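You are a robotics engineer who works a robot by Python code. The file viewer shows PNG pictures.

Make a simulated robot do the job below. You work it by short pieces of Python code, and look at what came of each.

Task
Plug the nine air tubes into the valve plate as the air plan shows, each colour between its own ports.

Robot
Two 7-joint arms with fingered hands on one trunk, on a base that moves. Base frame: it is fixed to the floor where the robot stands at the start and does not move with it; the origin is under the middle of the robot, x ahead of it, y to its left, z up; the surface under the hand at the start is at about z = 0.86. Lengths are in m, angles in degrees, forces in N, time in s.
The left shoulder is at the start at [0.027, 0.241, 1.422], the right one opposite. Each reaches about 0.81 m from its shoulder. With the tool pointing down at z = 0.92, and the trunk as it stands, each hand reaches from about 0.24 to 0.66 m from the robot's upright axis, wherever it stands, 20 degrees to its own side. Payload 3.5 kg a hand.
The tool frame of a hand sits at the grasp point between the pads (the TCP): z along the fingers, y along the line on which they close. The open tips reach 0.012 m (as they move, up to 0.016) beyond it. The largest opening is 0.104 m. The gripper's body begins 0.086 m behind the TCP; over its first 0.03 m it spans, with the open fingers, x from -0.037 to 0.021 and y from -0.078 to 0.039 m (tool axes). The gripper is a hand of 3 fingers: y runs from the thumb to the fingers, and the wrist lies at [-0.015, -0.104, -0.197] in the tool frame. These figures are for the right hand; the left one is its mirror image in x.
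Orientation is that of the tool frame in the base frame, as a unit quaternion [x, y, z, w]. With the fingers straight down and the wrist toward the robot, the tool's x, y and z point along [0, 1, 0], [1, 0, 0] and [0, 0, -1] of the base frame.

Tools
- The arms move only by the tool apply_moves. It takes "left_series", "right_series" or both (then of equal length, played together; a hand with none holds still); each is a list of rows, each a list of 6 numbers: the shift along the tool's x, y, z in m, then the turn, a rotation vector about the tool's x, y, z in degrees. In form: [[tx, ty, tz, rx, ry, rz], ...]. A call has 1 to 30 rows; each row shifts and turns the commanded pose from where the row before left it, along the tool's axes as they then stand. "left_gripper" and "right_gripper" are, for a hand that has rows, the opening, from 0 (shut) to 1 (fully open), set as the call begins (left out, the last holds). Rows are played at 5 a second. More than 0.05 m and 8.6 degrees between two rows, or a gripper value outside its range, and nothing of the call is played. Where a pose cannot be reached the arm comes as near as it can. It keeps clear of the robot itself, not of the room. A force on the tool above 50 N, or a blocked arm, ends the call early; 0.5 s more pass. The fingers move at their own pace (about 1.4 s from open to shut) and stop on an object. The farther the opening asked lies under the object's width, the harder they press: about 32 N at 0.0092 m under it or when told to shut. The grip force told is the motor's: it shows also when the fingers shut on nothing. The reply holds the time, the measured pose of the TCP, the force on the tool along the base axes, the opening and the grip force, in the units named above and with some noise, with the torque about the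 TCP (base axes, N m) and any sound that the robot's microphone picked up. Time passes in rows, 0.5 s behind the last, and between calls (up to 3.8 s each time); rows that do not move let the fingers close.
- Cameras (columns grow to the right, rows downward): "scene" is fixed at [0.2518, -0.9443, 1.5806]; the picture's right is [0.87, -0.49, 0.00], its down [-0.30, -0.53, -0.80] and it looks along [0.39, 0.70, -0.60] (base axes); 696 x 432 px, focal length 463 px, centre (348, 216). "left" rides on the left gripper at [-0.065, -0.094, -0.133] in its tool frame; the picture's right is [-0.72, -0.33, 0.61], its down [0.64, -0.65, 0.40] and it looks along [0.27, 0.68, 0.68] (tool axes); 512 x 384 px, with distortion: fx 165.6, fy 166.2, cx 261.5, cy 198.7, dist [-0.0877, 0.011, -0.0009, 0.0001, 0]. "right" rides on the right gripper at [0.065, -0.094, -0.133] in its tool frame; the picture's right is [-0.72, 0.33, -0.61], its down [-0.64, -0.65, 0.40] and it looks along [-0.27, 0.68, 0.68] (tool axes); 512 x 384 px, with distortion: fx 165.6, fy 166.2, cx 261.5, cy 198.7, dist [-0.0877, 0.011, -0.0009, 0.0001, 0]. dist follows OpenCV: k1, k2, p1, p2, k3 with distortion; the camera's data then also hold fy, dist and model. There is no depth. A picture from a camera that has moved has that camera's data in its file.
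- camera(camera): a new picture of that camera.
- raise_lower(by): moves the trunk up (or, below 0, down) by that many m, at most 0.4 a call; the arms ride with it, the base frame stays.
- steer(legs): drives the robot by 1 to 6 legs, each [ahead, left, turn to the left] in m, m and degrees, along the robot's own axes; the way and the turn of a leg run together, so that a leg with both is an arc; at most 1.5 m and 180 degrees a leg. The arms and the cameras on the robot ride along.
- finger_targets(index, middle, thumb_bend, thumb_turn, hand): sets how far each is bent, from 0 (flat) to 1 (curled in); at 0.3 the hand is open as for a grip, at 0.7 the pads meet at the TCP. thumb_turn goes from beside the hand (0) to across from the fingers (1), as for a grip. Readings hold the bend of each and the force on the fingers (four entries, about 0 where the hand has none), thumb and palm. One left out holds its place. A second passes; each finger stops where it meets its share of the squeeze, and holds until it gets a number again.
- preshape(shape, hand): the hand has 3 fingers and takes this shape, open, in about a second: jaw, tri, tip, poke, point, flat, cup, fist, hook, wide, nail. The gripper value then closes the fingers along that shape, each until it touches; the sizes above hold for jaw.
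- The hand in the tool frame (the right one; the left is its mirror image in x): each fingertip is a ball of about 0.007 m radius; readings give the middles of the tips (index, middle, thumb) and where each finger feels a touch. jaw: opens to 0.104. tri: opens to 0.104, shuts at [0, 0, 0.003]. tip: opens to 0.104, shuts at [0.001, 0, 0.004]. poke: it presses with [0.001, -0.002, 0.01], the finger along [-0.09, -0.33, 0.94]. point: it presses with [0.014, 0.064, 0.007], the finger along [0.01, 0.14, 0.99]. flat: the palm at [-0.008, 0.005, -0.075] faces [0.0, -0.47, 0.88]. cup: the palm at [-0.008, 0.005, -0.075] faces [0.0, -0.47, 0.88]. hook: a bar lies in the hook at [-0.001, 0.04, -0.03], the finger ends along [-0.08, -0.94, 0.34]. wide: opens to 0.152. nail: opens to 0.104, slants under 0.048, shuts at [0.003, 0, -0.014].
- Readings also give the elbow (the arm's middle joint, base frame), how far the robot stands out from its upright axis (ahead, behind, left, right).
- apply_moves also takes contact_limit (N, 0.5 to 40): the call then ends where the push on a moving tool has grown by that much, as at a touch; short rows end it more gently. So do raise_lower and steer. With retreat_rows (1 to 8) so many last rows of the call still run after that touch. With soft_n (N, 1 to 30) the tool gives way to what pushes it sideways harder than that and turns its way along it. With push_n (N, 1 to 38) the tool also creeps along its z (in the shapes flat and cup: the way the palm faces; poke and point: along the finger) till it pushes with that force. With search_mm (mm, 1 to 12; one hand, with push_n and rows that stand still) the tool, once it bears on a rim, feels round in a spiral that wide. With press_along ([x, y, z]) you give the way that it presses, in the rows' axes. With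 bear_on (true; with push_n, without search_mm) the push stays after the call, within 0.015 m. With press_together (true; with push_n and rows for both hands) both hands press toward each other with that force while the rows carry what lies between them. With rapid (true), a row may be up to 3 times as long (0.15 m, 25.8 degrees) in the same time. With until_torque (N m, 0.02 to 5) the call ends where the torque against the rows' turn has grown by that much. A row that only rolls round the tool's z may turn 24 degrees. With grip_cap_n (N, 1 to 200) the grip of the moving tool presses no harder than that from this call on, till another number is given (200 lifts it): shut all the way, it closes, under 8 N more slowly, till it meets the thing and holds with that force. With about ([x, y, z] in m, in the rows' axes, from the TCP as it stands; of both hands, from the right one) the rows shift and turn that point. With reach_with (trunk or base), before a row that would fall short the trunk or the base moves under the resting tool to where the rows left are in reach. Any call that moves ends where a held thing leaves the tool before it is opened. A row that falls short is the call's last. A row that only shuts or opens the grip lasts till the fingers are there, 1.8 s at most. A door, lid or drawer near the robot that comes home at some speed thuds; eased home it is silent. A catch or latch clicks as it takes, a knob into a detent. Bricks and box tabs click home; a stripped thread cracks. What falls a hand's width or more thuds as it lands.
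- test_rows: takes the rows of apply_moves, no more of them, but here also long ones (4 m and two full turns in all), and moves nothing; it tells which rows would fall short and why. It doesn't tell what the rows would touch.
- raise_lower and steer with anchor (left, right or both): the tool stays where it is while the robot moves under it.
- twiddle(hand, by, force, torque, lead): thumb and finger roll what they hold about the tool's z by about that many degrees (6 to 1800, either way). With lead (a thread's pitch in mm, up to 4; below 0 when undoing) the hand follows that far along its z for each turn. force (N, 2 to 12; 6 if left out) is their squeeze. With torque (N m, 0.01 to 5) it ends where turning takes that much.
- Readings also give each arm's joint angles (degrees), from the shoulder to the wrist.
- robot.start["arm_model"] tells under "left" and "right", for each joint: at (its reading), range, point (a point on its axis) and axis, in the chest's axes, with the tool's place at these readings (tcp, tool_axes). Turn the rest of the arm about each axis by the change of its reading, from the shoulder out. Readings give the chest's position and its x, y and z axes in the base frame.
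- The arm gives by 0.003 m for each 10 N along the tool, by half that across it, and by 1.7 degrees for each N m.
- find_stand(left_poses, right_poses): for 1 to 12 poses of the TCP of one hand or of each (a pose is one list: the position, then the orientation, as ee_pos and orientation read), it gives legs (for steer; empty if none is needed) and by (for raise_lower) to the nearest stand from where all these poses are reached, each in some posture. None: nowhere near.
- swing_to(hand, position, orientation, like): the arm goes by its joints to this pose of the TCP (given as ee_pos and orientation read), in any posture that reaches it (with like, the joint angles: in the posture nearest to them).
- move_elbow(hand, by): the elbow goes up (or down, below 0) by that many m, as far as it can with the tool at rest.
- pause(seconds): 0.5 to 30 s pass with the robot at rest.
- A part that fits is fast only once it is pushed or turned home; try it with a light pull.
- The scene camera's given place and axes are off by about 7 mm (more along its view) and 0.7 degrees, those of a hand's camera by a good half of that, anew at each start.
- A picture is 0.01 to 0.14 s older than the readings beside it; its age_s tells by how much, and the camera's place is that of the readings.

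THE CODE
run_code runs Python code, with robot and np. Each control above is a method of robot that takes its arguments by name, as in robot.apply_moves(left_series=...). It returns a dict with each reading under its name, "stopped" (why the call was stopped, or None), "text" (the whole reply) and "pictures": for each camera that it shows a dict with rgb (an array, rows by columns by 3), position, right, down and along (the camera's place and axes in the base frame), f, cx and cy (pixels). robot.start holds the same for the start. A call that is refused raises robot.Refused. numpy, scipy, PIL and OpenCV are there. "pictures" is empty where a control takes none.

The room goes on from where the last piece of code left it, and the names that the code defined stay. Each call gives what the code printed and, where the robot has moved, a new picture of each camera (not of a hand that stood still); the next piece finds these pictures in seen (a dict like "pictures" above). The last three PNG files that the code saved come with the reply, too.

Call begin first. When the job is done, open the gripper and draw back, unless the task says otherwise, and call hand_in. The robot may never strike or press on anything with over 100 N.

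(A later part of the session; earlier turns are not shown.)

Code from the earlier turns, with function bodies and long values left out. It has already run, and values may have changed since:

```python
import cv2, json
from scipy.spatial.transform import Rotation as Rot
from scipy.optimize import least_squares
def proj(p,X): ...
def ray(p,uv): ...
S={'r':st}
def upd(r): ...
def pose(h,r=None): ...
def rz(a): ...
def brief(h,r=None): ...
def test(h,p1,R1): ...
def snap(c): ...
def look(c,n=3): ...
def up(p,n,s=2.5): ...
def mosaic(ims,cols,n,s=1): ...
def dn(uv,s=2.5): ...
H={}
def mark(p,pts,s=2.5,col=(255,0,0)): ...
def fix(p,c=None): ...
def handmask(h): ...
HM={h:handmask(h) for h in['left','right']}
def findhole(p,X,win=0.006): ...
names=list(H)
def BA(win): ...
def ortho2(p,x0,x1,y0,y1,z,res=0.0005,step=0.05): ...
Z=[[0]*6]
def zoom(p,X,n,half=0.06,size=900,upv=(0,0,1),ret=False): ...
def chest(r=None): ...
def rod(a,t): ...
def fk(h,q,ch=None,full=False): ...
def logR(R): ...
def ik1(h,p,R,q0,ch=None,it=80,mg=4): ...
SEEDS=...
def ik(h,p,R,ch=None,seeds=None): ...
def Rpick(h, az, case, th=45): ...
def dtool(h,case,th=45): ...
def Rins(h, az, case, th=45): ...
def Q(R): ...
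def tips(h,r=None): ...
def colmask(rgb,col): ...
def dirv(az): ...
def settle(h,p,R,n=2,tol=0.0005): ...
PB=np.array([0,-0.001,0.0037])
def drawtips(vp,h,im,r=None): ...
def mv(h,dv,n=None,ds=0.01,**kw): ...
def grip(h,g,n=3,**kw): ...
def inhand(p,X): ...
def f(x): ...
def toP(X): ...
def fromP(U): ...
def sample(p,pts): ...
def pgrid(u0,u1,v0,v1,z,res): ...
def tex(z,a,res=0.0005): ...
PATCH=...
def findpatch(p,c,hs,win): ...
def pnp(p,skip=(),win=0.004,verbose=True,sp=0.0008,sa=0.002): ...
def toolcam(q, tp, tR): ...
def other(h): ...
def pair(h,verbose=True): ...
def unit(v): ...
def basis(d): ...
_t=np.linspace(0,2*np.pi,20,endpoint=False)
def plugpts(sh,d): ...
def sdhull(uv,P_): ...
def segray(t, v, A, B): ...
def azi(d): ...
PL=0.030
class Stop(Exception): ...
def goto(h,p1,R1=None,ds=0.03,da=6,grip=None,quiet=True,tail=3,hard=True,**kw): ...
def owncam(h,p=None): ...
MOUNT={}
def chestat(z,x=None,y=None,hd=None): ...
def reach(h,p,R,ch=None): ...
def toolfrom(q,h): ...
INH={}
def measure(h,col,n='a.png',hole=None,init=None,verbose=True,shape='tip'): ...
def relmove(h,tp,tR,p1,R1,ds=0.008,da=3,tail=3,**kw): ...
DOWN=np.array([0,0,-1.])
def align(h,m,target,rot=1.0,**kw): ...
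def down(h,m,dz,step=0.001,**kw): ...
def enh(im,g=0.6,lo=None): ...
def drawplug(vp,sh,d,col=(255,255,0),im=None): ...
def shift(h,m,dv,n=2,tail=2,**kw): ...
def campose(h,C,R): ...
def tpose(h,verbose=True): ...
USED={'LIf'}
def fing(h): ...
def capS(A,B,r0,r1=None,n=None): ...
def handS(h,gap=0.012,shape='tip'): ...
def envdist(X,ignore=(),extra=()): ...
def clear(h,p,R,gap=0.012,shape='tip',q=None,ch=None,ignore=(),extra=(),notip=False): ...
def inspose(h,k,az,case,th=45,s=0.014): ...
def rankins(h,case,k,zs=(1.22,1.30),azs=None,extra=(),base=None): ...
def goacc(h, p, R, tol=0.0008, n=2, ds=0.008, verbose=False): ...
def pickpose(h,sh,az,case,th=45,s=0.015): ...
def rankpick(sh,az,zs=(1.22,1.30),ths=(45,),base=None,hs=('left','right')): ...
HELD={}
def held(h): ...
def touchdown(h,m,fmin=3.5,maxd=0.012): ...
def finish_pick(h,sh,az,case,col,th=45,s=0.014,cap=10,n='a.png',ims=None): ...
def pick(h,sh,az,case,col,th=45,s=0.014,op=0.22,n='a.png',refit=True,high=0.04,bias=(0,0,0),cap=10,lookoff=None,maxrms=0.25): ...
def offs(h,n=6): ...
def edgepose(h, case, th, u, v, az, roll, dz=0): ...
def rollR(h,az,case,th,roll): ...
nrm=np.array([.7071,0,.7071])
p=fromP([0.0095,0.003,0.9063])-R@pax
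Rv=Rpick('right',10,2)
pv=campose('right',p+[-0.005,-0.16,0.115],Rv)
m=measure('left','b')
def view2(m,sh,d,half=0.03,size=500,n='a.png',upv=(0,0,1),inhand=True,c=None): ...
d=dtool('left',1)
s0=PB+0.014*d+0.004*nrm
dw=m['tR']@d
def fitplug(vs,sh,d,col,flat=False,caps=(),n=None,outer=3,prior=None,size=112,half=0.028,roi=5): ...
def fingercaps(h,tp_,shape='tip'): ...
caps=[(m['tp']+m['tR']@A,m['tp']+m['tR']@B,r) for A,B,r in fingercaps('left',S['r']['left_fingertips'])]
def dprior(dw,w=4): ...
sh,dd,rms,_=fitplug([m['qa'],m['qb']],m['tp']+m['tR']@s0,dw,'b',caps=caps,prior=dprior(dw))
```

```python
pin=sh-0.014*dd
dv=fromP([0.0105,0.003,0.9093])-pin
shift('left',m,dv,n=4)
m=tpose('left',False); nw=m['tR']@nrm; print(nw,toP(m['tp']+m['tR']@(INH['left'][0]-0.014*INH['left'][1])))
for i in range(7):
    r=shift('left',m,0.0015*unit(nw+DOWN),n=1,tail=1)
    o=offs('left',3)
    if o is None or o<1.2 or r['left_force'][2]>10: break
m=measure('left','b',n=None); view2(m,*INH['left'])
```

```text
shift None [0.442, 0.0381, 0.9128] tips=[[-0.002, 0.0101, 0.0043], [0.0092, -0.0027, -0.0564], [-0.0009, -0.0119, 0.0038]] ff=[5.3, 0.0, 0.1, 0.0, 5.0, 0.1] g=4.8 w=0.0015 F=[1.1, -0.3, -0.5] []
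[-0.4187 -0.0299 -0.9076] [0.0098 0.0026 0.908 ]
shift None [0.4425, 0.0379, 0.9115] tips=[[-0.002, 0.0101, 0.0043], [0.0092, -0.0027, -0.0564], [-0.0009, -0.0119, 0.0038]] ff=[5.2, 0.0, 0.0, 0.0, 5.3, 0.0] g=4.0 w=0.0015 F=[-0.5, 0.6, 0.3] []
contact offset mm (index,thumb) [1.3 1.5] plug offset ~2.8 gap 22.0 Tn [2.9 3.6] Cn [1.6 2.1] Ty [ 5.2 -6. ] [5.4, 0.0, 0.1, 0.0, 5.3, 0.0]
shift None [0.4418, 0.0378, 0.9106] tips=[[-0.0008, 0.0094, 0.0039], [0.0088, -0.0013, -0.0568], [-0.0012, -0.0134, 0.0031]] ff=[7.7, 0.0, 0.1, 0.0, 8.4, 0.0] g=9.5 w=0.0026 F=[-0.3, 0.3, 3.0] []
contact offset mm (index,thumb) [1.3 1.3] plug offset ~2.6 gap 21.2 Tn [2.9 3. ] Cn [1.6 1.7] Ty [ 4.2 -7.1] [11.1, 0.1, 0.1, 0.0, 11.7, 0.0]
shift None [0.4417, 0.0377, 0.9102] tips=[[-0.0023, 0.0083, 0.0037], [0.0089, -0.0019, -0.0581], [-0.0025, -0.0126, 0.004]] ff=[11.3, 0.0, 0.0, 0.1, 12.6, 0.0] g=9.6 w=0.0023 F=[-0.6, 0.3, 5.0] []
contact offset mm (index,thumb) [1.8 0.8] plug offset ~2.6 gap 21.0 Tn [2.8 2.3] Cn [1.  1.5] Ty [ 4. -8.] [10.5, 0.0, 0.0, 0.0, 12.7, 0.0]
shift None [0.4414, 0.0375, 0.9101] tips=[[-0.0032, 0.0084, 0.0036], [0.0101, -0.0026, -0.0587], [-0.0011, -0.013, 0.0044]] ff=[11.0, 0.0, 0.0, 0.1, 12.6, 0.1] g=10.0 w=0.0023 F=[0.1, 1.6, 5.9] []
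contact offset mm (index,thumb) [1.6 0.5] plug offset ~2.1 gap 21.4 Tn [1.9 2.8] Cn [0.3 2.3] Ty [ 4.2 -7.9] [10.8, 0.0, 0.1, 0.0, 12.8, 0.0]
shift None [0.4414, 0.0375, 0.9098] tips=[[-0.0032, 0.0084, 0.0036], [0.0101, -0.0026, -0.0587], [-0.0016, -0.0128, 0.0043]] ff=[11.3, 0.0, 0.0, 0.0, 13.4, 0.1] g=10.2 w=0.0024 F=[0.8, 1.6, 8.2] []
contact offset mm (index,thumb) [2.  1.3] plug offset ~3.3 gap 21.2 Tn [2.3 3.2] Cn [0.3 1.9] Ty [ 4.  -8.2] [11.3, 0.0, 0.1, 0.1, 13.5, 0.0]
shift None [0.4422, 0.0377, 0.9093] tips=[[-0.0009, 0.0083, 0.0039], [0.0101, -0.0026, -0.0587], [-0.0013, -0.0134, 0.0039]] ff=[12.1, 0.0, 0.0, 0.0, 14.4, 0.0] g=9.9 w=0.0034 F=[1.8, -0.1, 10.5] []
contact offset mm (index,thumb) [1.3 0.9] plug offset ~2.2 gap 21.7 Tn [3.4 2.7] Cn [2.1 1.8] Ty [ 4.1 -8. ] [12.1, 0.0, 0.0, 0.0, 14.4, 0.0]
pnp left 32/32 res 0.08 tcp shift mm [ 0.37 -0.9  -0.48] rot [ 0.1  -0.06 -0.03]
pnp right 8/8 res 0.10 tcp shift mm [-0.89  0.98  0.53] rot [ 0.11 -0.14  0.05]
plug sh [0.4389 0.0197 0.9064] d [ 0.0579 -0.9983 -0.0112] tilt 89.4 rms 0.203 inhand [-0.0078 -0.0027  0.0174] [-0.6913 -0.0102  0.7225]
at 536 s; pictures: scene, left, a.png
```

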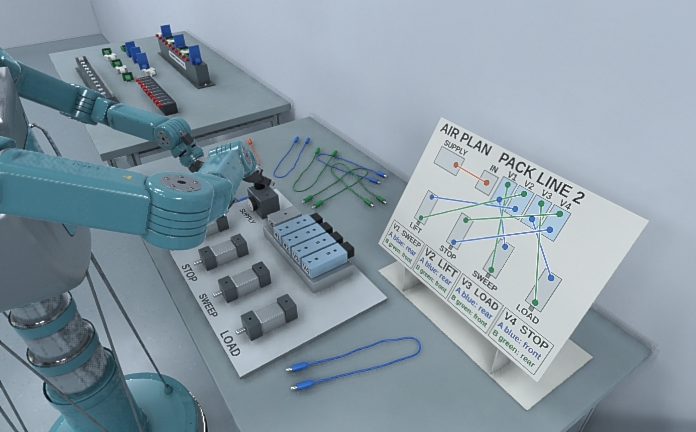

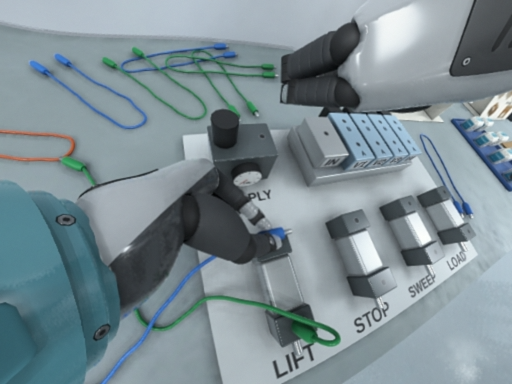

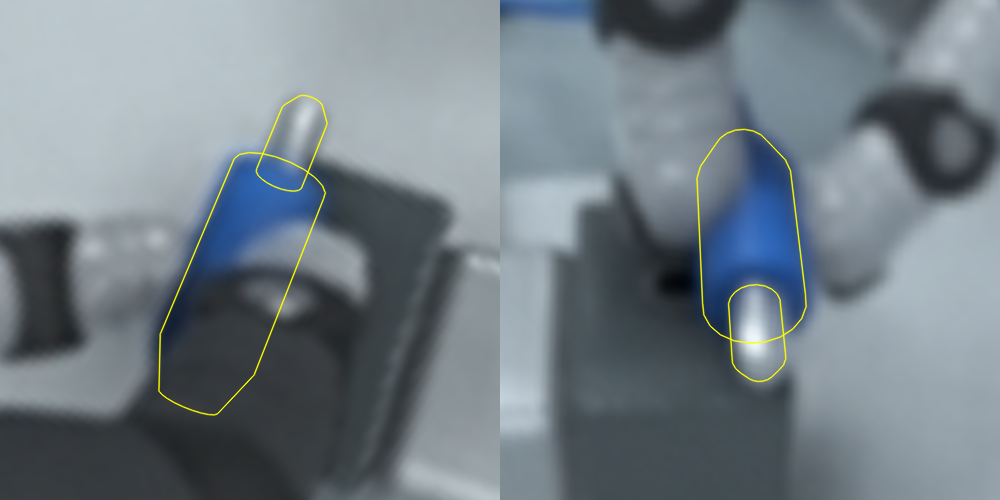

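```python
shift('left',m,-0.002*unit(nw+DOWN),n=1,tail=1)
r=grip('left',0.0,5,grip_cap_n=2); print(fing('left')); offs('left',4)
m=measure('left','b',n=None); view2(m,*INH['left']); print((INH['left'][0]-0.014*INH['left'][1])@nrm)
```

```text
shift None [0.4422, 0.0378, 0.9097] tips=[[-0.0009, 0.0083, 0.0039], [0.0101, -0.0026, -0.0587], [-0.0013, -0.0134, 0.0039]] ff=[11.4, 0.0, 0.0, 0.0, 13.1, 0.0] g=9.8 w=0.0036 F=[0.9, -1.0, 6.8] []
tips=[[-0.0016, 0.0088, 0.0039], [0.0092, -0.0025, -0.0525], [-0.0013, -0.0134, 0.0039]] ff=[4.1, 0.0, 0.1, 0.1, 6.3, 0.0] g=2.0 w=0.0044 F=[0.3, -0.6, 5.4]
contact offset mm (index,thumb) [2.1 2.2] plug offset ~4.3 gap 22.0 Tn [3.8 3.4] Cn [1.6 1.3] Ty [ 3.8 -7.5] [4.1, 0.0, 0.0, 0.0, 6.1, 0.0]
pnp left 32/32 res 0.06 tcp shift mm [0.56 0.   0.9 ] rot [ 0.12 -0.08 -0.08]
pnp right 7/8 res 0.10 tcp shift mm [-0.87  0.92  0.54] rot [ 0.11 -0.12  0.04]
plug sh [0.4386 0.0197 0.9068] d [ 0.0066 -0.9987  0.0504] tilt 92.9 rms 0.176 inhand [-0.008  -0.003   0.0173] [-0.7152 -0.0833  0.694 ] 
0.006739346963449505
at 539 s; pictures: scene, a.png
```

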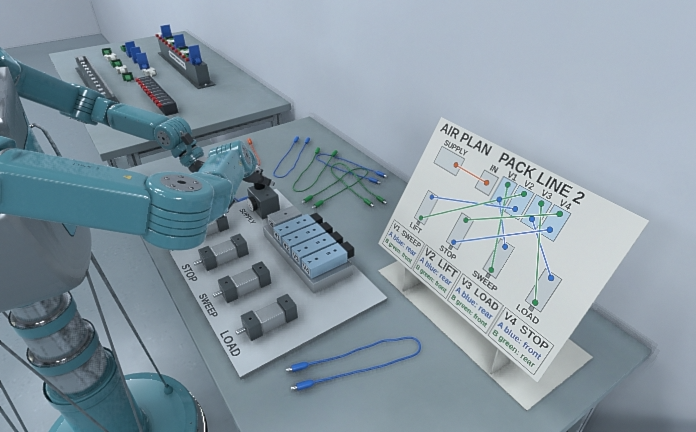

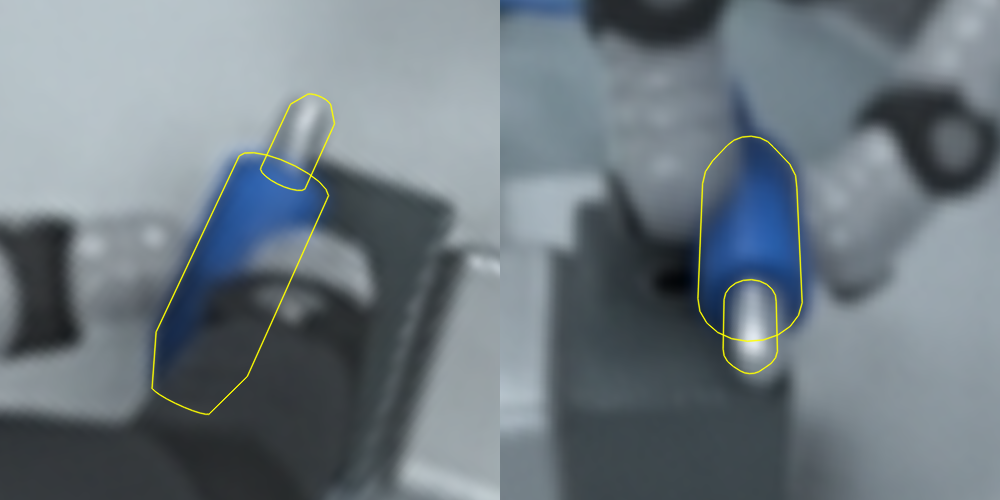

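```python
for i in range(5):
    r=shift('left',m,0.0015*unit(nw+DOWN),n=1,tail=1)
    o=offs('left',3)
    if o is None or o<0.8 or r['left_force'][2]>13: break
m=measure('left','b',n=None); view2(m,*INH['left']); print((INH['left'][0]-0.014*INH['left'][1])@nrm)
```

```text
shift None [0.4429, 0.038, 0.9087] tips=[[-0.0016, 0.0088, 0.0039], [0.0085, -0.0031, -0.0515], [-0.0009, -0.0141, 0.0042]] ff=[4.0, 0.0, 0.0, 0.0, 7.3, 0.0] g=2.6 w=0.0051 F=[0.0, -0.8, 7.6] []
contact offset mm (index,thumb) [1.  0.1] plug offset ~1.1 gap 22.9 Tn [2.7 2.4] Cn [1.6 2.3] Ty [ 4.4 -9.2] [3.1, 0.0, 0.0, 0.0, 7.2, 0.0]
shift None [0.4405, 0.038, 0.9068] tips=[[-0.0016, 0.0088, 0.0039], [0.0085, -0.0031, -0.0515], [-0.0009, -0.0141, 0.0042]] ff=[2.1, 0.0, 0.0, 0.1, 7.3, 0.0] g=2.3 w=0.0058 F=[-2.0, 0.6, 7.8] []
contact offset mm (index,thumb) [0.6 0.1] plug offset ~0.7 gap 23.8 Tn [2.2 2.2] Cn [1.6 2.1] Ty [ 3.1 -9.3] [2.1, 0.0, 0.1, 0.0, 6.9, 0.1]
pnp left 32/32 res 0.08 tcp shift mm [ 0.59 -0.6   0.19] rot [ 0.11 -0.11  0.01]
pnp right 7/8 res 0.09 tcp shift mm [-0.62  0.98  0.48] rot [ 0.08 -0.05 -0.03]
plug sh [0.4379 0.0194 0.9073] d [-0.0217 -0.9961  0.0854] tilt 94.9 rms 0.210 inhand [-0.0108 -0.0043  0.0147] [-0.7269 -0.1229  0.6756] 
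0.0032916090513313476
at 542 s; pictures: scene, left, a.png
```

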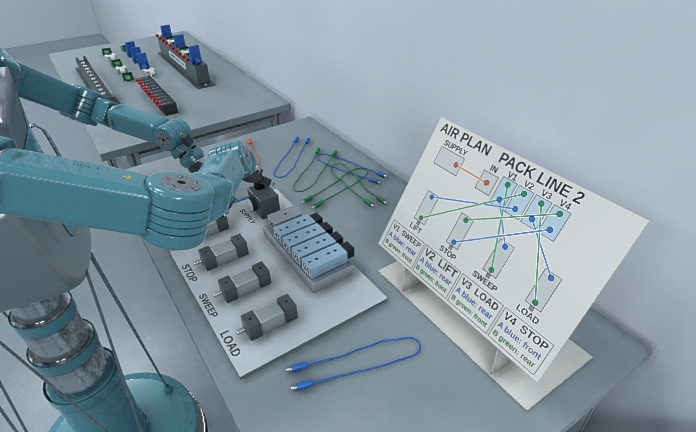

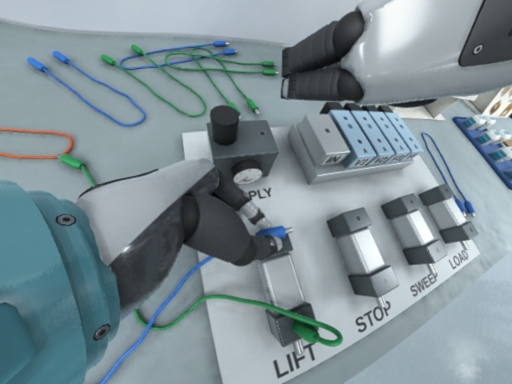

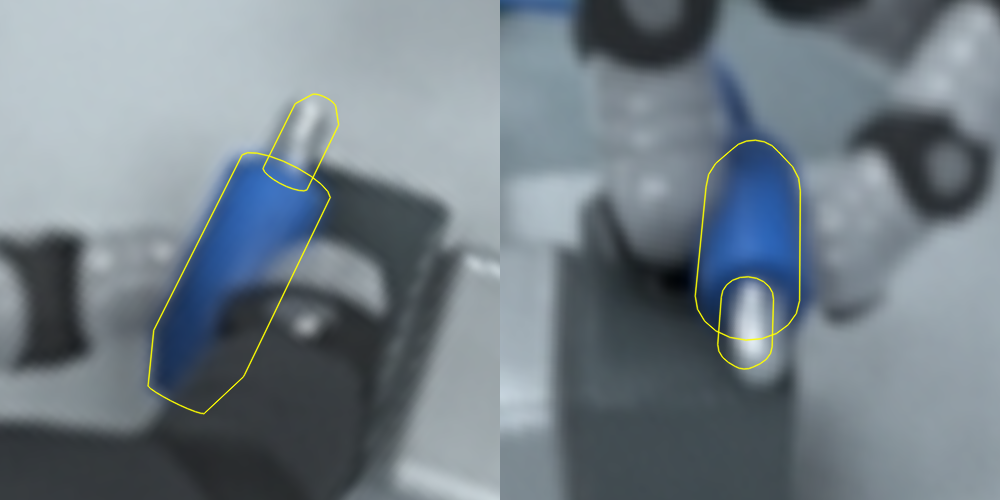

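```python
r=grip('left',0.0,3,grip_cap_n=10); print(fing('left'))
shift('left',m,[0.003,0,0.03],n=6); offs('left',4)
def bodyS(h,p,R,q,ch=None,gap=0.012,shape='tip'):
    A,lab=handS(h,gap,shape); X=np.c_[p+A[:,:3]@R.T,A[:,3]]
    if q is None: return X
    _,_,pts,_=fk(h,q,ch,True)
    return np.r_[X,capS(pts[5],pts[3],0.045,0.055),capS(pts[3],pts[1],0.06)]
def sdist(A,B): return float((np.linalg.norm(A[:,None,:3]-B[None,:,:3],axis=2)-A[:,None,3]-B[None,:,3]).min())
def mkcam(h,p,R):
    Rc=R@MOUNT[h][1]; o=dict(position=p+R@MOUNT[h][0],right=Rc[:,0],down=Rc[:,1],along=Rc[:,2],f=165.6,fy=166.2,cx=261.5,cy=198.7,dist=np.array([-0.0877,0.011,-0.0009,0.0001,0]))
    return o
HMT={}
for h in HM:
    mk=HM[h].copy(); 
    if h=='right': mk[268:,:285]=0
    else: mk[268:,235:]=0
    HMT[h]=cv2.dilate(mk,np.ones((15,15),np.uint8))
def visible(h,cam,X,mg=25):
    X=np.atleast_2d(X); c=(X-cam['position'])@np.stack([cam['right'],cam['down'],cam['along']],1); uv=proj(cam,X)
    ok=(c[:,2]>0.02)&(c[:,0]**2+c[:,1]**2<4.5*c[:,2]**2)&(uv[:,0]>mg)&(uv[:,0]<512-mg)&(uv[:,1]>mg)&(uv[:,1]<384-mg)
    u=np.clip(uv.astype(int),0,[511,383]); return ok&(HMT[h][u[:,1],u[:,0]]==0)
def los(C,T,Sph,stop=0.02):
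    v=T-C; L=np.linalg.norm(v); v=v/L; w=Sph[:,:3]-C; t=np.clip(w@v,0,L-stop)
    return float((np.linalg.norm(w-t[:,None]*v,axis=1)-Sph[:,3]).min())
def planobs(h,p,R,T,q=None,N=2500,top=12,seed=0,ch=None):
    o=other(h); rng=np.random.default_rng(seed); ch=ch or chest()
    if q is None: q=ik(h,p,R,ch,seeds=[S['r'][h+'_joint angles'],SEEDS[0],SEEDS[2]])[0]
    B=np.r_[bodyS(h,p,R,q,ch,0.03),bodyS(h,p+[0,0,0.04],R,None,gap=0.03)]; Bh=bodyS(h,p,R,None)
    vo=T-(p+R@MOUNT[h][0]); azo=azi(vo); sg=1 if o=='right' else -1
    feats=np.array([H[k] for k in names if k not in USED]+[fromP(c) for c,_ in PATCH]); cands=[]
    for i in range(N):
        av=sg*rng.uniform(5,150); el=rng.uniform(22,50); D=rng.uniform(0.12,0.24)
        C=T-D*np.array([np.cos(np.radians(el))*np.cos(np.radians(av)),np.cos(np.radians(el))*np.sin(np.radians(av)),-np.sin(np.radians(el))])
        Ro=Rpick(o,av-sg*rng.uniform(25,130),2,rng.uniform(10,50)); po=C-Ro@MOUNT[o][0]
        cam=mkcam(o,po,Ro)
        if not visible(o,cam,[T+[0,0,0.03],T-[0,0,0.015]]).all(): continue
        sa=abs(np.sin(np.radians(av-azo)))
        if sa<0.6: continue
        if min(los(C,T+[0,0,z],Bh[Bh[:,3]>0.0092],0.012) for z in(-0.012,0.012))<0.003: continue
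        A=bodyS(o,po,Ro,None)
        if (envdist(A[:,:3])[0]-A[:,3]).min()<0.04 or sdist(A,B)<0.025: continue
        seg=C+(T-[0,0,0.012]-C)*np.linspace(0,0.9,15)[:,None]
        if envdist(seg)[0].min()<0.004: continue
        nf=int((visible(o,cam,feats,20)&((cam['position'][2]-feats[:,2])/np.linalg.norm(cam['position']-feats,axis=1)>0.3)).sum())
        fy=abs(unit(np.r_[(T-C)[:2],0])@R[:,1])
        cands.append((D/sa/np.cos(np.radians(el))**0.7*(1+2.5/(nf+1))*(1+0.5*max(0,fy-0.6)),po,Ro,av,el,D,nf))
    cands.sort(key=lambda c:c[0]); res=[]
    for c in cands[:60]:
        b=ik(o,c[1],c[2],ch,seeds=[S['r'][o+'_joint angles'],SEEDS[1]])
        if b is None or b[1]<15: continue
        A=bodyS(o,c[1],c[2],b[0],ch)
        if (envdist(A[:,:3])[0]-A[:,3]).min()<0.035 or sdist(A,B)<0.02: continue
        print('obs score %.3f av %.0f el %.0f D %.3f nf %d margin %.0f'%(c[0],c[3],c[4],c[5],c[6],b[1]),c[1],len(cands)); return c[1],c[2]
    print('no observer',len(cands)); return None
for az in(-60,-30,0):
    p,R=inspose('left','LIr',az,1); print(az,clear('left',p,R,notip=True,ignore=('LIr',)),reach('left',p,R)); ob=planobs('left',p+[0,0,0.014],R,H['LIr']+[0,0,0.028])
```

```text
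tips=[[-0.0021, 0.0078, 0.0044], [0.0088, -0.0026, -0.0568], [-0.0001, -0.014, 0.0042]] ff=[9.2, 0.0, 0.1, 0.0, 13.8, 0.1] g=9.8 w=0.003 F=[-1.9, 0.8, 8.1]
shift None [0.4442, 0.0376, 0.9329] tips=[[-0.0015, 0.0114, 0.0046], [0.0088, -0.0026, -0.0568], [0.0016, -0.0116, 0.0033]] ff=[5.9, 0.0, 0.0, 0.1, 6.0, 0.1] g=4.6 w=0.003 F=[0.0, 0.0, -0.7] []
contact offset mm (index,thumb) [-1.2  1.3] plug offset ~0.0 gap 23.3 Tn [2.1 2.7] Cn [3.3 1.4] Ty [ 5. -7.] [6.3, 0.1, 0.1, 0.0, 6.1, 0.0]
-60 (20.2, 'f', 'cyl') 30
obs score 0.227 av 12 el 36 D 0.133 nf 11 margin 18 [ 0.443  -0.1038  0.9634] 190
-30 (17.4, 'f', 'LIf') 40
obs score 0.210 av 32 el 35 D 0.130 nf 10 margin 27 [ 0.4934 -0.0854  0.9656] 184
0 (20.2, 'f', 'cyl') 29
obs score 0.260 av 54 el 34 D 0.178 nf 15 margin 34 [ 0.5    -0.0666  0.9673] 133
at 546 s; pictures: scene, left
```

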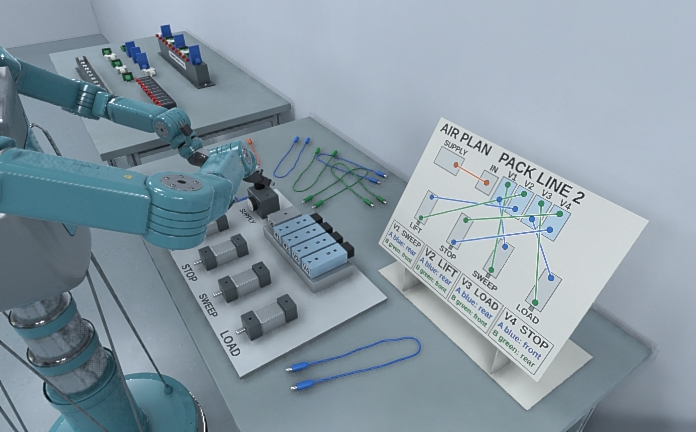

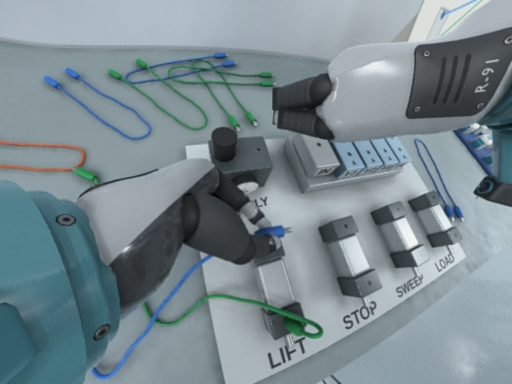

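```python
def interp(p0,R0,p1,R1,n):
    rv=logR(R0.T@R1)
    return [(p0+(p1-p0)*t,R0@Rot.from_rotvec(rv*t).as_matrix()) for t in np.linspace(0,1,n+1)[1:]]
def curbody(h):
    p,R=pose(h); return bodyS(h,p,R,S['r'][h+'_joint angles'],gap=max(0.012,S['r'][h+'_gripper_width']),shape='tip' if S['r'][h+'_shape'] in('tip','nail') else 'tri')
def pathclear(h,wps,ignore=()):
    p0,R0=pose(h); q=np.array(S['r'][h+'_joint angles']); B=curbody(other(h)); ch=chest()
    gap=max(0.012,S['r'][h+'_gripper_width']); shp='tip' if S['r'][h+'_shape'] in('tip','nail') else 'tri'
    ce=9;co=9;mg=999;er=0;what=None
    for p1,R1 in wps:
        n=int(max(2,np.linalg.norm(p1-p0)/0.025,np.degrees(np.linalg.norm(logR(R0.T@R1)))/8))
        for p,R in interp(p0,R0,p1,R1,n):
            q,e,m_=ik1(h,p,R,q,ch,16,mg=1); er=max(er,e); mg=min(mg,m_)
            A=bodyS(h,p,R,q,ch,gap,shp); d,nm=envdist(A[:,:3],ignore); d=d-A[:,3]
            if d.min()<ce: ce=d.min(); what=str(nm[d.argmin()])
            co=min(co,sdist(A,B))
        p0,R0=p1,R1
    return ce,co,er,what
def safego(h,p,R,minc=0.012,mino=0.008,ds=0.025,da=5,ignore=(),ups=(0,0.05,0.10,0.16),**kw):
    p=np.array(p,float); p0,R0=pose(h); best=None
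    for up_ in ups:
        z=max(p0[2],p[2])+up_
        opts=[[(p,R)]] if up_==0 else []
        opts+=[[(np.r_[p0[:2],z],R0),(np.r_[p[:2],z],R),(p,R)]]
        for wps in opts:
            wps=[w for i,w in enumerate(wps) if i==len(wps)-1 or np.linalg.norm(w[0]-(p0 if i==0 else p))>0.004 or (i==1 and False)]
            ce,co,er,what=pathclear(h,wps,ignore)
            if ce>minc and co>mino and er<0.004:
                for i,(pp,RR) in enumerate(wps): goto(h,pp,RR,ds=ds,da=da,tail=3 if i==len(wps)-1 else 1,**kw)
                return True
            best=(best or [])+[(up_,round(ce,3),round(co,3),round(er,3),what)]
    print('no path',best); raise Stop('no path')
p,R=inspose('left','LIr',-30,1); ob=planobs('left',p+[0,0,0.014],R,H['LIr']+[0,0,0.028])
safego('right',ob[0]+[0,-0.06,0.05],ob[1])
safego('left',p+[0,0,0.035],R,ds=0.012,da=4)
safego('right',*ob)
offs('left',3)
```

```text
obs score 0.210 av 32 el 35 D 0.130 nf 10 margin 27 [ 0.4934 -0.0854  0.9656] 184
contact offset mm (index,thumb) [-1.1  0.4] plug offset ~-0.7 gap 22.9 Tn [2.6 2.8] Cn [3.7 2.3] Ty [ 4.9 -6.9] [6.1, 0.0, 0.0, 0.0, 6.3, 0.0]
at 561 s; pictures: scene, right, left
```

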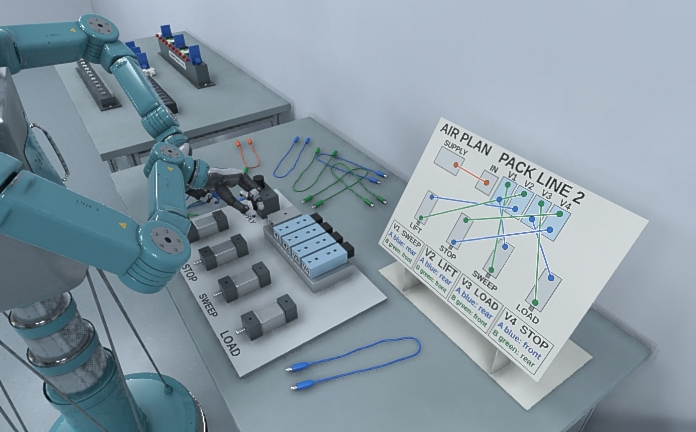

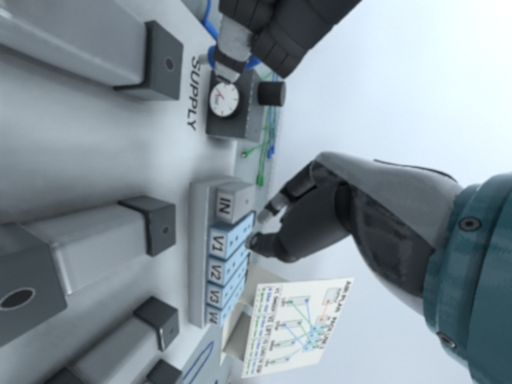

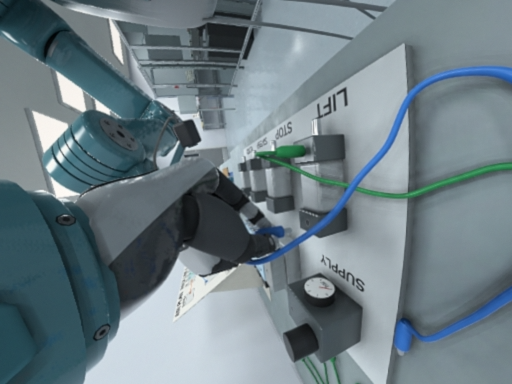

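```python
TL_=0.011
def measure(h,col=None,n='a.png',hole=None,verbose=True,shape='tip',w=3,roi=5):
    col=col or HELD[h]['col']
    a=look(h); b=look(other(h))
    qa,_=pnp(a,verbose=False); qb,_=pnp(b,verbose=False)
    tp,tR=toolfrom(qa,h)
    s0,d0_=INH[h]
    caps=[(tp+tR@A,tp+tR@B,r) for A,B,r in fingercaps(h,S['r'][h+'_fingertips'],shape)]
    sw,dw=tp+tR@s0,tR@d0_
    sh,d,rms,ims=fitplug([qa,qb],sw,dw,col,caps=caps,prior=dprior(dw,w),roi=roi)
    INH[h]=(tR.T@(sh-tp),tR.T@d)
    tip=sh+TL_*d
    if verbose: print('pnp',qa['npnp'],qb['npnp'],'d',np.round(d,3),'rms %.3f'%rms,'inhand',np.round(INH[h][0]*1e3,1),np.round(INH[h][1],3), ('tip-hole mm',np.round((tip-H[hole])*1e3,1)) if hole else sh)
    if hole:
        ims=[]
        for q in(qa,qb):
            vp=zoom(q,sh-0.004*d,None,0.034,400); im=drawplug(vp,sh,d)
            c=H[hole]+0.003*np.stack([np.cos(_t),np.sin(_t),0*_t],1)
            cv2.polylines(im,[(proj(vp,c)*16).astype(np.int32)],True,(255,0,0),1,cv2.LINE_AA,4); ims.append(im)
    if n: mosaic(ims,2,n)
    return dict(sh=sh,d=d,tip=tip,tp=tp,tR=tR,qa=qa,qb=qb,rms=rms,ims=ims)
INH['left']=(np.array([-0.0095,-0.001,0.0145]),dtool('left',1))
m=measure('left',hole='LIr')
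```

```text
pnp 6 17 d [ 0.126  0.068 -0.99 ] rms 0.211 inhand [-8.2 -1.8 16.5] [-0.644 -0.124  0.755] ('tip-hole mm', array([ 3.3,  3.2, 22.7]))
at 561 s; pictures: a.png
```

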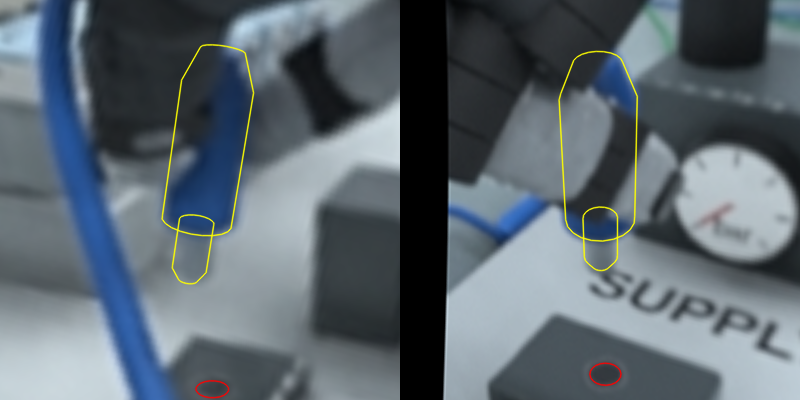

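```python
def planobs(h,p,R,N=3000,seed=0,ch=None,verbose=True,envc=0.035):
    # p,R: holder pose while hovering
    o=other(h); rng=np.random.default_rng(seed); ch=ch or chest()
    T=p+R@PB
    b=ik(h,p,R,ch,seeds=[S['r'][h+'_joint angles'],SEEDS[0],SEEDS[2]])
    if b is None: return None
    q=b[0]
    B=np.r_[bodyS(h,p,R,q,ch,0.03),bodyS(h,p+[0,0,0.03],R,None,gap=0.03),bodyS(h,p-[0,0,0.015],R,None,gap=0.03)]; Bh=bodyS(h,p,R,None)
    vo=T-(p+R@MOUNT[h][0]); azo=azi(vo); sg=1 if o=='right' else -1
    feats=np.array([H[k] for k in names if k not in USED]+[fromP(c) for c,_ in PATCH]); cands=[]
    for i in range(N):
        av=sg*rng.uniform(0,175); el=rng.uniform(22,52); D=rng.uniform(0.11,0.24)
        sa=abs(np.sin(np.radians(av-azo)))
        if sa<0.5: continue
        C=T-D*np.array([np.cos(np.radians(el))*np.cos(np.radians(av)),np.cos(np.radians(el))*np.sin(np.radians(av)),-np.sin(np.radians(el))])
        side=np.cross(unit(T-C),[0,0,1]); side=unit(side)
        vis=np.mean([los(C,T+[0,0,z]+x*side,Bh,0.002)>0 for z in(-0.014,-0.007,0,0.007,0.014) for x in(-0.005,0.005)])
        if vis<0.45: continue
        for j in range(3):
            Ro=Rpick(o,av-sg*rng.uniform(25,140),2,rng.uniform(5,50)); po=C-Ro@MOUNT[o][0]
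            cam=mkcam(o,po,Ro)
            if not visible(o,cam,[T+[0,0,0.04],T-[0,0,0.035]]).all(): continue
            A=bodyS(o,po,Ro,None)
            if (envdist(A[:,:3])[0]-A[:,3]).min()<envc or sdist(A,B)<0.022: continue
            seg=C+(T-[0,0,0.025]-C)*np.linspace(0,0.85,15)[:,None]
            if envdist(seg)[0].min()<0.003: continue
            nf=int((visible(o,cam,feats,20)&((cam['position'][2]-feats[:,2])/np.linalg.norm(cam['position']-feats,axis=1)>0.3)).sum())
            cands.append((D/sa/np.cos(np.radians(el))**0.7*(1+3/(nf+1))/vis,po,Ro,av,el,D,nf,vis))
    cands.sort(key=lambda c:c[0])
    for c in cands[:50]:
        b=ik(o,c[1],c[2],ch,seeds=[S['r'][o+'_joint angles'],SEEDS[1]])
        if b is None or b[1]<14: continue
        A=bodyS(o,c[1],c[2],b[0],ch)
        if (envdist(A[:,:3])[0]-A[:,3]).min()<0.03 or sdist(A,B)<0.018: continue
        if verbose: print('obs score %.3f av %.0f el %.0f D %.3f nf %d vis %.1f margin %.0f'%(c[0],c[3],c[4],c[5],c[6],c[7],b[1]),c[1],len(cands))
        return c[1],c[2],c[0]
    if verbose: print('no observer',len(cands))
    return None
for az in(-85,-70,-50):
    p,R=inspose('left','LIr',az,1); print(az,clear('left',p,R,notip=True,ignore=('LIr',)),reach('left',p,R)); ob=planobs('left',p+[0,0,0.014],R)
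```

```text
-85 (20.2, 'f', 'cyl') 38
code70:22: RuntimeWarning: invalid value encountered in cast
  u=np.clip(uv.astype(int),0,[511,383]); return ok&(HMT[h][u[:,1],u[:,0]]==0)
obs score 0.353 av 21 el 47 D 0.113 nf 10 vis 0.8 margin 31 [ 0.5123 -0.0399  0.9587] 601
-70 (20.2, 'f', 'cyl') 42
obs score 0.338 av 18 el 51 D 0.126 nf 17 vis 0.7 margin 15 [ 0.487  -0.0913  0.9861] 629
-50 (20.2, 'f', 'cyl') 26
obs score 0.334 av 42 el 48 D 0.118 nf 12 vis 0.7 margin 39 [ 0.532  -0.0195  0.9626] 612
at 561 s; pictures: none, as the robot has not moved
```

```python
import warnings; warnings.filterwarnings('ignore')
def planobs(h,p,R,N=1500,seed=0,ch=None,verbose=True,envc=0.03,front=50):
    o=other(h); rng=np.random.default_rng(seed); ch=ch or chest()
    T=p+R@PB
    b=ik(h,p,R,ch,seeds=[S['r'][h+'_joint angles'],SEEDS[0],SEEDS[2]])
    if b is None: return None
    q=b[0]
    B=np.r_[bodyS(h,p,R,q,ch,0.03),bodyS(h,p+[0,0,0.03],R,None,gap=0.03),bodyS(h,p-[0,0,0.015],R,None,gap=0.03)]
    vo=T-(p+R@MOUNT[h][0]); azo=azi(vo); sg=1 if o=='right' else -1
    feats=np.array([H[k] for k in names if k not in USED]+[fromP(c) for c,_ in PATCH]); cands=[]
    for i in range(N):
        da=rng.uniform(-front,front); av=azi(-R[:,2])+da; el=rng.uniform(20,48); D=rng.uniform(0.11,0.26)
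        sa=abs(np.sin(np.radians(av-azo)))
        if sa<0.45: continue
        C=T-D*np.array([np.cos(np.radians(el))*np.cos(np.radians(av)),np.cos(np.radians(el))*np.sin(np.radians(av)),-np.sin(np.radians(el))])
        vis=1-0.5*(abs(da)/60)**2
        for j in range(3):
            Ro=Rpick(o,av-sg*rng.uniform(25,150),2,rng.uniform(0,50)); po=C-Ro@MOUNT[o][0]
            cam=mkcam(o,po,Ro)
            if not visible(o,cam,[T+[0,0,0.04],T-[0,0,0.035]]).all(): continue
            A=bodyS(o,po,Ro,None)
            if (envdist(A[:,:3])[0]-A[:,3]).min()<envc or sdist(A,B)<0.022: continue
            seg=C+(T-[0,0,0.02]-C)*np.linspace(0,0.85,15)[:,None]
            if envdist(seg)[0].min()<0.003: continue
            nf=int((visible(o,cam,feats,20)&((cam['position'][2]-feats[:,2])/np.linalg.norm(cam['position']-feats,axis=1)>0.3)).sum())
            cands.append((D/sa/np.cos(np.radians(el))*(1+3/(nf+1))/vis,po,Ro,av,el,D,nf,vis))
    cands.sort(key=lambda c:c[0])
    for c in cands[:70]:
        b=ik(o,c[1],c[2],ch,seeds=[S['r'][o+'_joint angles'],SEEDS[1]])
        if b is None or b[1]<14: continue
        A=bodyS(o,c[1],c[2],b[0],ch)
        if (envdist(A[:,:3])[0]-A[:,3]).min()<0.028 or sdist(A,B)<0.018: continue
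        if verbose: print('obs score %.3f av %.0f el %.0f D %.3f nf %d vis %.1f margin %.0f'%(c[0],c[3],c[4],c[5],c[6],c[7],b[1]),c[1],len(cands))
        return c[1],c[2],c[0]
    if verbose: print('no observer',len(cands))
    return None
p,R=inspose('left','LIr',-88,1); ob=planobs('left',p+[0,0,0.014],R)
safego('right',pose('right')[0]+[0,-0.08,0.07],pose('right')[1])
safego('left',p+[0,0,0.03],R,ds=0.012,da=4)
safego('right',*ob[:2])
m=measure('left',hole='LIr')
```

```text
obs score 0.411 av 115 el 30 D 0.198 nf 7 vis 0.9 margin 41 [0.5904 0.0103 0.9739] 204
goto right p=[0.5937 0.0079 0.9716] F=[0.7, 0.2, 0.7] w=0.0161 g=0.1 q=[69.8, 18.6, -82.3, 64.8, 103.0, -35.1, -98.4] stop=None err 4.7mm 0.4deg
pnp 6 5 d [ 0.086 -0.042 -0.995] rms 0.197 inhand [-8.9 -1.5 15.8] [-0.671 -0.086  0.737] ('tip-hole mm', array([ 1.1, -0.3, 17.1]))
at 571 s; pictures: scene, right, left, a.png
```

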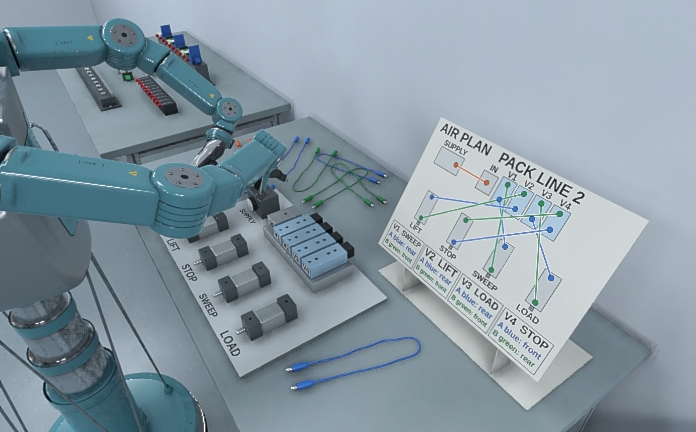

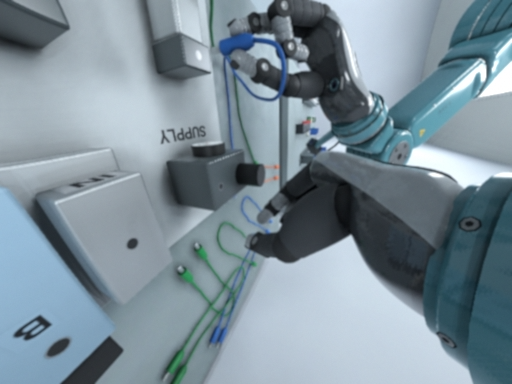

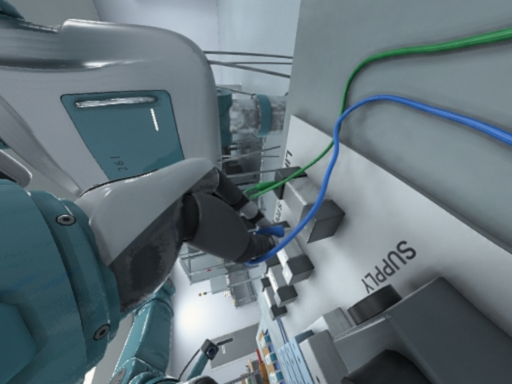

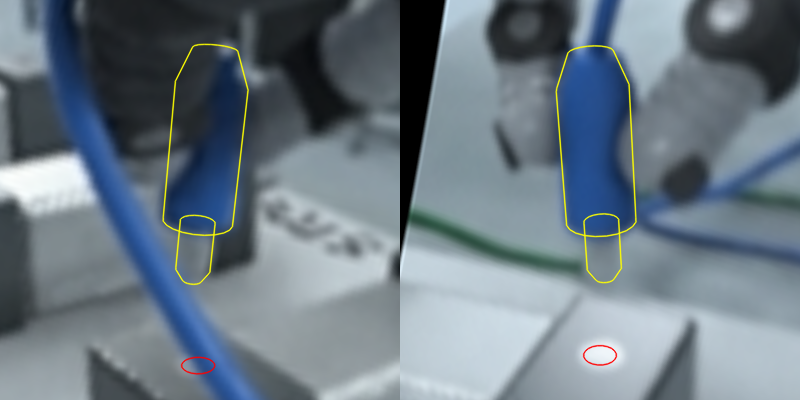

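```python
def heard(r): return [x for x in r['text'].split('\n') if 'heard' in x]
def step(h,m,dv,tail=2,**kw):
    return upd(robot.apply_moves(**{h+'_series':[list(map(float,np.r_[m['tR'].T@np.array(dv,float),0,0,0]))]+Z*tail},**kw))
def hover(h,k,m,gap=0.004,n=3):
    for i in range(n):
        e=m['tip']-H[k]; tilt=np.degrees(np.arccos(-m['d'][2]))
        if i>0 and np.linalg.norm(e[:2])<0.0007 and e[2]<gap+0.002 and tilt<2.5: break
        z=max(gap,e[2]-0.02) if i==0 else max(min(e[2],gap),0.002)
        align(h,m,H[k]+[0,0,z],rot=(0.9 if i==0 else 0.6) if tilt>1.5 else 0)
        m=measure(h,hole=k,n=None,w=8,roi=4)
    mosaic(m['ims'],2,'a.png'); return m
def push(h,k,m,cap=20,fmax=17,maxn=16,firm=2.0):
    e=m['tip']-H[k]; r=step(h,m,[-0.6*e[0],-0.6*e[1],-0.0015]); firmed=False; hist=[]
    for i in range(maxn):
        F=np.array(r[h+'_force']); ff=r[h+'_finger forces']
        hist.append('%d F%s ff%.0f/%.0f'%(i,np.round(F,1).tolist(),ff[0],ff[4]))
        if any('snap' in x for x in heard(r)): print(' | '.join(hist)); print('SNAP'); return True
        if r['stopped'] or F[2]>fmax or not held(h): break
        kw={}
        if F[2]>firm and not firmed: kw={'grip_cap_n':cap,h+'_gripper':0.0}; firmed=True
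        lat=F[:2]*0.00035*(np.linalg.norm(F[:2])>0.9); 
        if np.linalg.norm(lat)>0.0012: lat*=0.0012/np.linalg.norm(lat)
        r=step(h,m,np.r_[lat,-0.0015 if F[2]>1.5 else -0.002],**kw)
    print(' | '.join(hist)); print('no snap',r['stopped'],fing(h)); return False
m=hover('left','LIr',m)
```

```text
pnp 0 5 d [ 0.008 -0.027 -1.   ] rms 0.203 inhand [-10.1  -2.5  15.7] [-0.655 -0.079  0.752] ('tip-hole mm', array([-0.4, -2.5,  6.2]))
pnp 0 5 d [ 0.005 -0.013 -1.   ] rms 0.189 inhand [-8.7 -2.  15.4] [-0.651 -0.081  0.755] ('tip-hole mm', array([0.8, 0.1, 3.4]))
pnp 0 5 d [ 0.016 -0.028 -0.999] rms 0.197 inhand [-9.1 -2.7 15.5] [-0.639 -0.092  0.764] ('tip-hole mm', array([-0.4,  0.7,  3.5]))
at 574 s; pictures: scene, left, a.png
```

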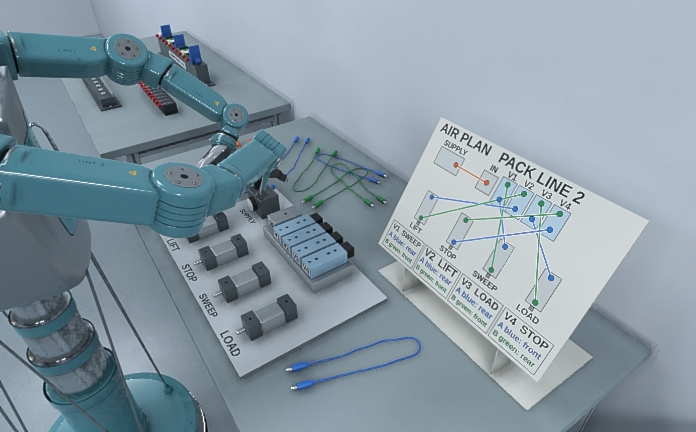

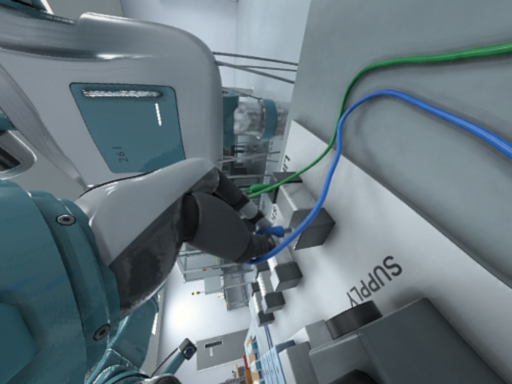

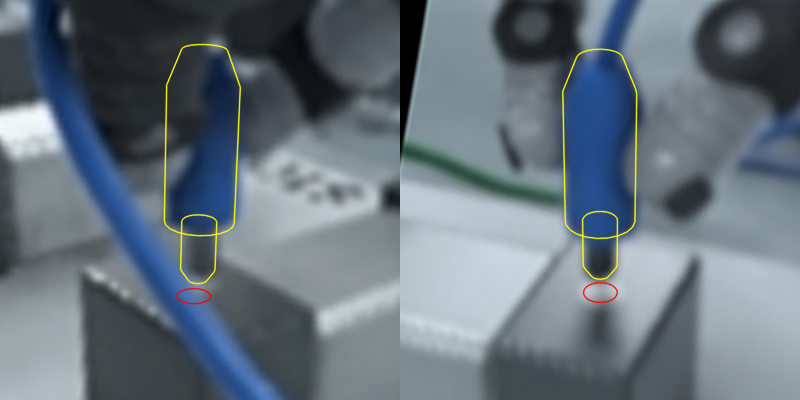

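```python
ok=push('left','LIr',m)
m=measure('left',hole='LIr',w=8)
```

```text
0 F[0.5, -0.7, -0.8] ff6/6 | 1 F[1.0, -0.6, -0.1] ff6/6 | 2 F[-0.2, -0.4, 0.2] ff6/6 | 3 F[-1.0, 0.1, 2.1] ff12/11 | 4 F[-0.9, 0.1, 4.1] ff21/19 | 5 F[-2.1, -0.2, 4.4] ff21/19 | 6 F[-1.5, -0.4, 7.1] ff21/20 | 7 F[-1.0, 0.7, 8.7] ff20/20 | 8 F[-2.6, 1.2, 11.0] ff20/20 | 9 F[-1.3, 1.8, 13.1] ff20/21 | 10 F[-0.5, -0.7, 13.8] ff20/21 | 11 F[-1.0, 2.3, 15.1] ff20/22 | 12 F[-0.1, 1.5, 16.2] ff19/23 | 13 F[0.2, 2.2, 17.8] ff19/23
no snap None tips=[[-0.0016, 0.0097, 0.0052], [0.0083, -0.003, -0.0593], [0.0078, -0.0096, 0.0021]] ff=[18.9, 0.0, 0.0, 0.0, 23.1, 0.0] g=19.8 w=0.002 F=[0.2, 2.2, 17.8]
pnp 0 5 d [ 0.24  -0.074 -0.968] rms 0.214 inhand [-2.9 -3.5 11.5] [-0.572 -0.312  0.759] ('tip-hole mm', array([ 1.6, -1.7, -3.1]))
at 584 s; pictures: scene, left, a.png
```

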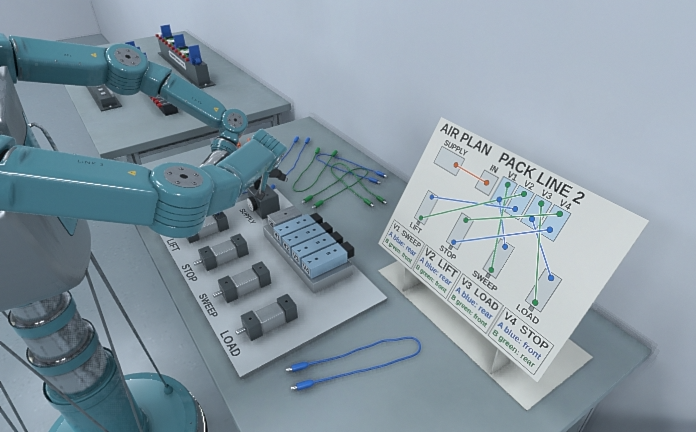

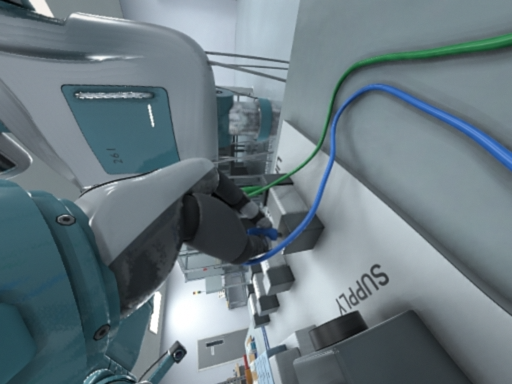

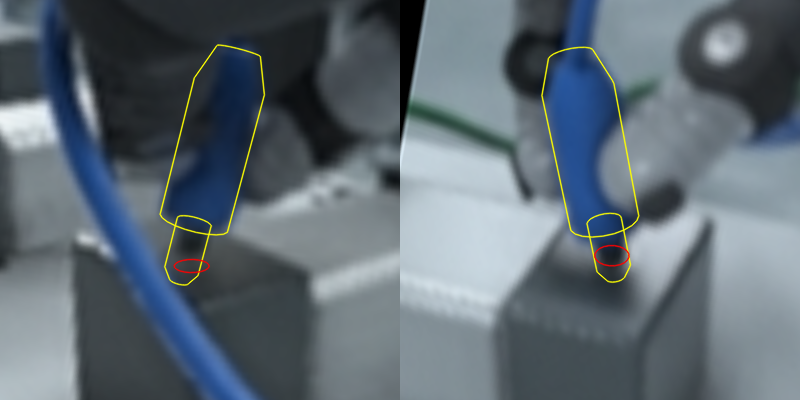

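```python
shift('left',m,[0.002,-0.001,0.008],n=4,grip_cap_n=10)
shift('left',m,[0.002,-0.001,0.006],n=3)
m=measure('left',hole='LIr',w=3); offs('left',3)
```

```text
shift None [0.427, 0.0378, 0.9162] tips=[[-0.0035, 0.005, 0.0027], [0.0083, -0.003, -0.0593], [0.0076, -0.0101, 0.0031]] ff=[10.5, 0.0, 0.0, 0.0, 9.5, 0.1] g=10.6 w=0.0012 F=[1.0, 4.2, 0.2] []
shift None [0.4279, 0.0355, 0.9239] tips=[[-0.0016, 0.0041, 0.0029], [0.0083, -0.003, -0.0593], [0.0004, -0.0065, 0.0021]] ff=[0.0, 0.1, 0.0, 0.0, 0.1, 0.1] g=9.9 w=0.0004 F=[0.2, 3.7, -0.9] []
pnp 0 5 d [-0.138  0.403 -0.905] rms 0.255 inhand [-3.7 -3.7 16.9] [-0.909  0.052  0.414] ('tip-hole mm', array([-1.3,  1.1, -1.8]))
no touch
at 588 s; pictures: scene, left, a.png
```

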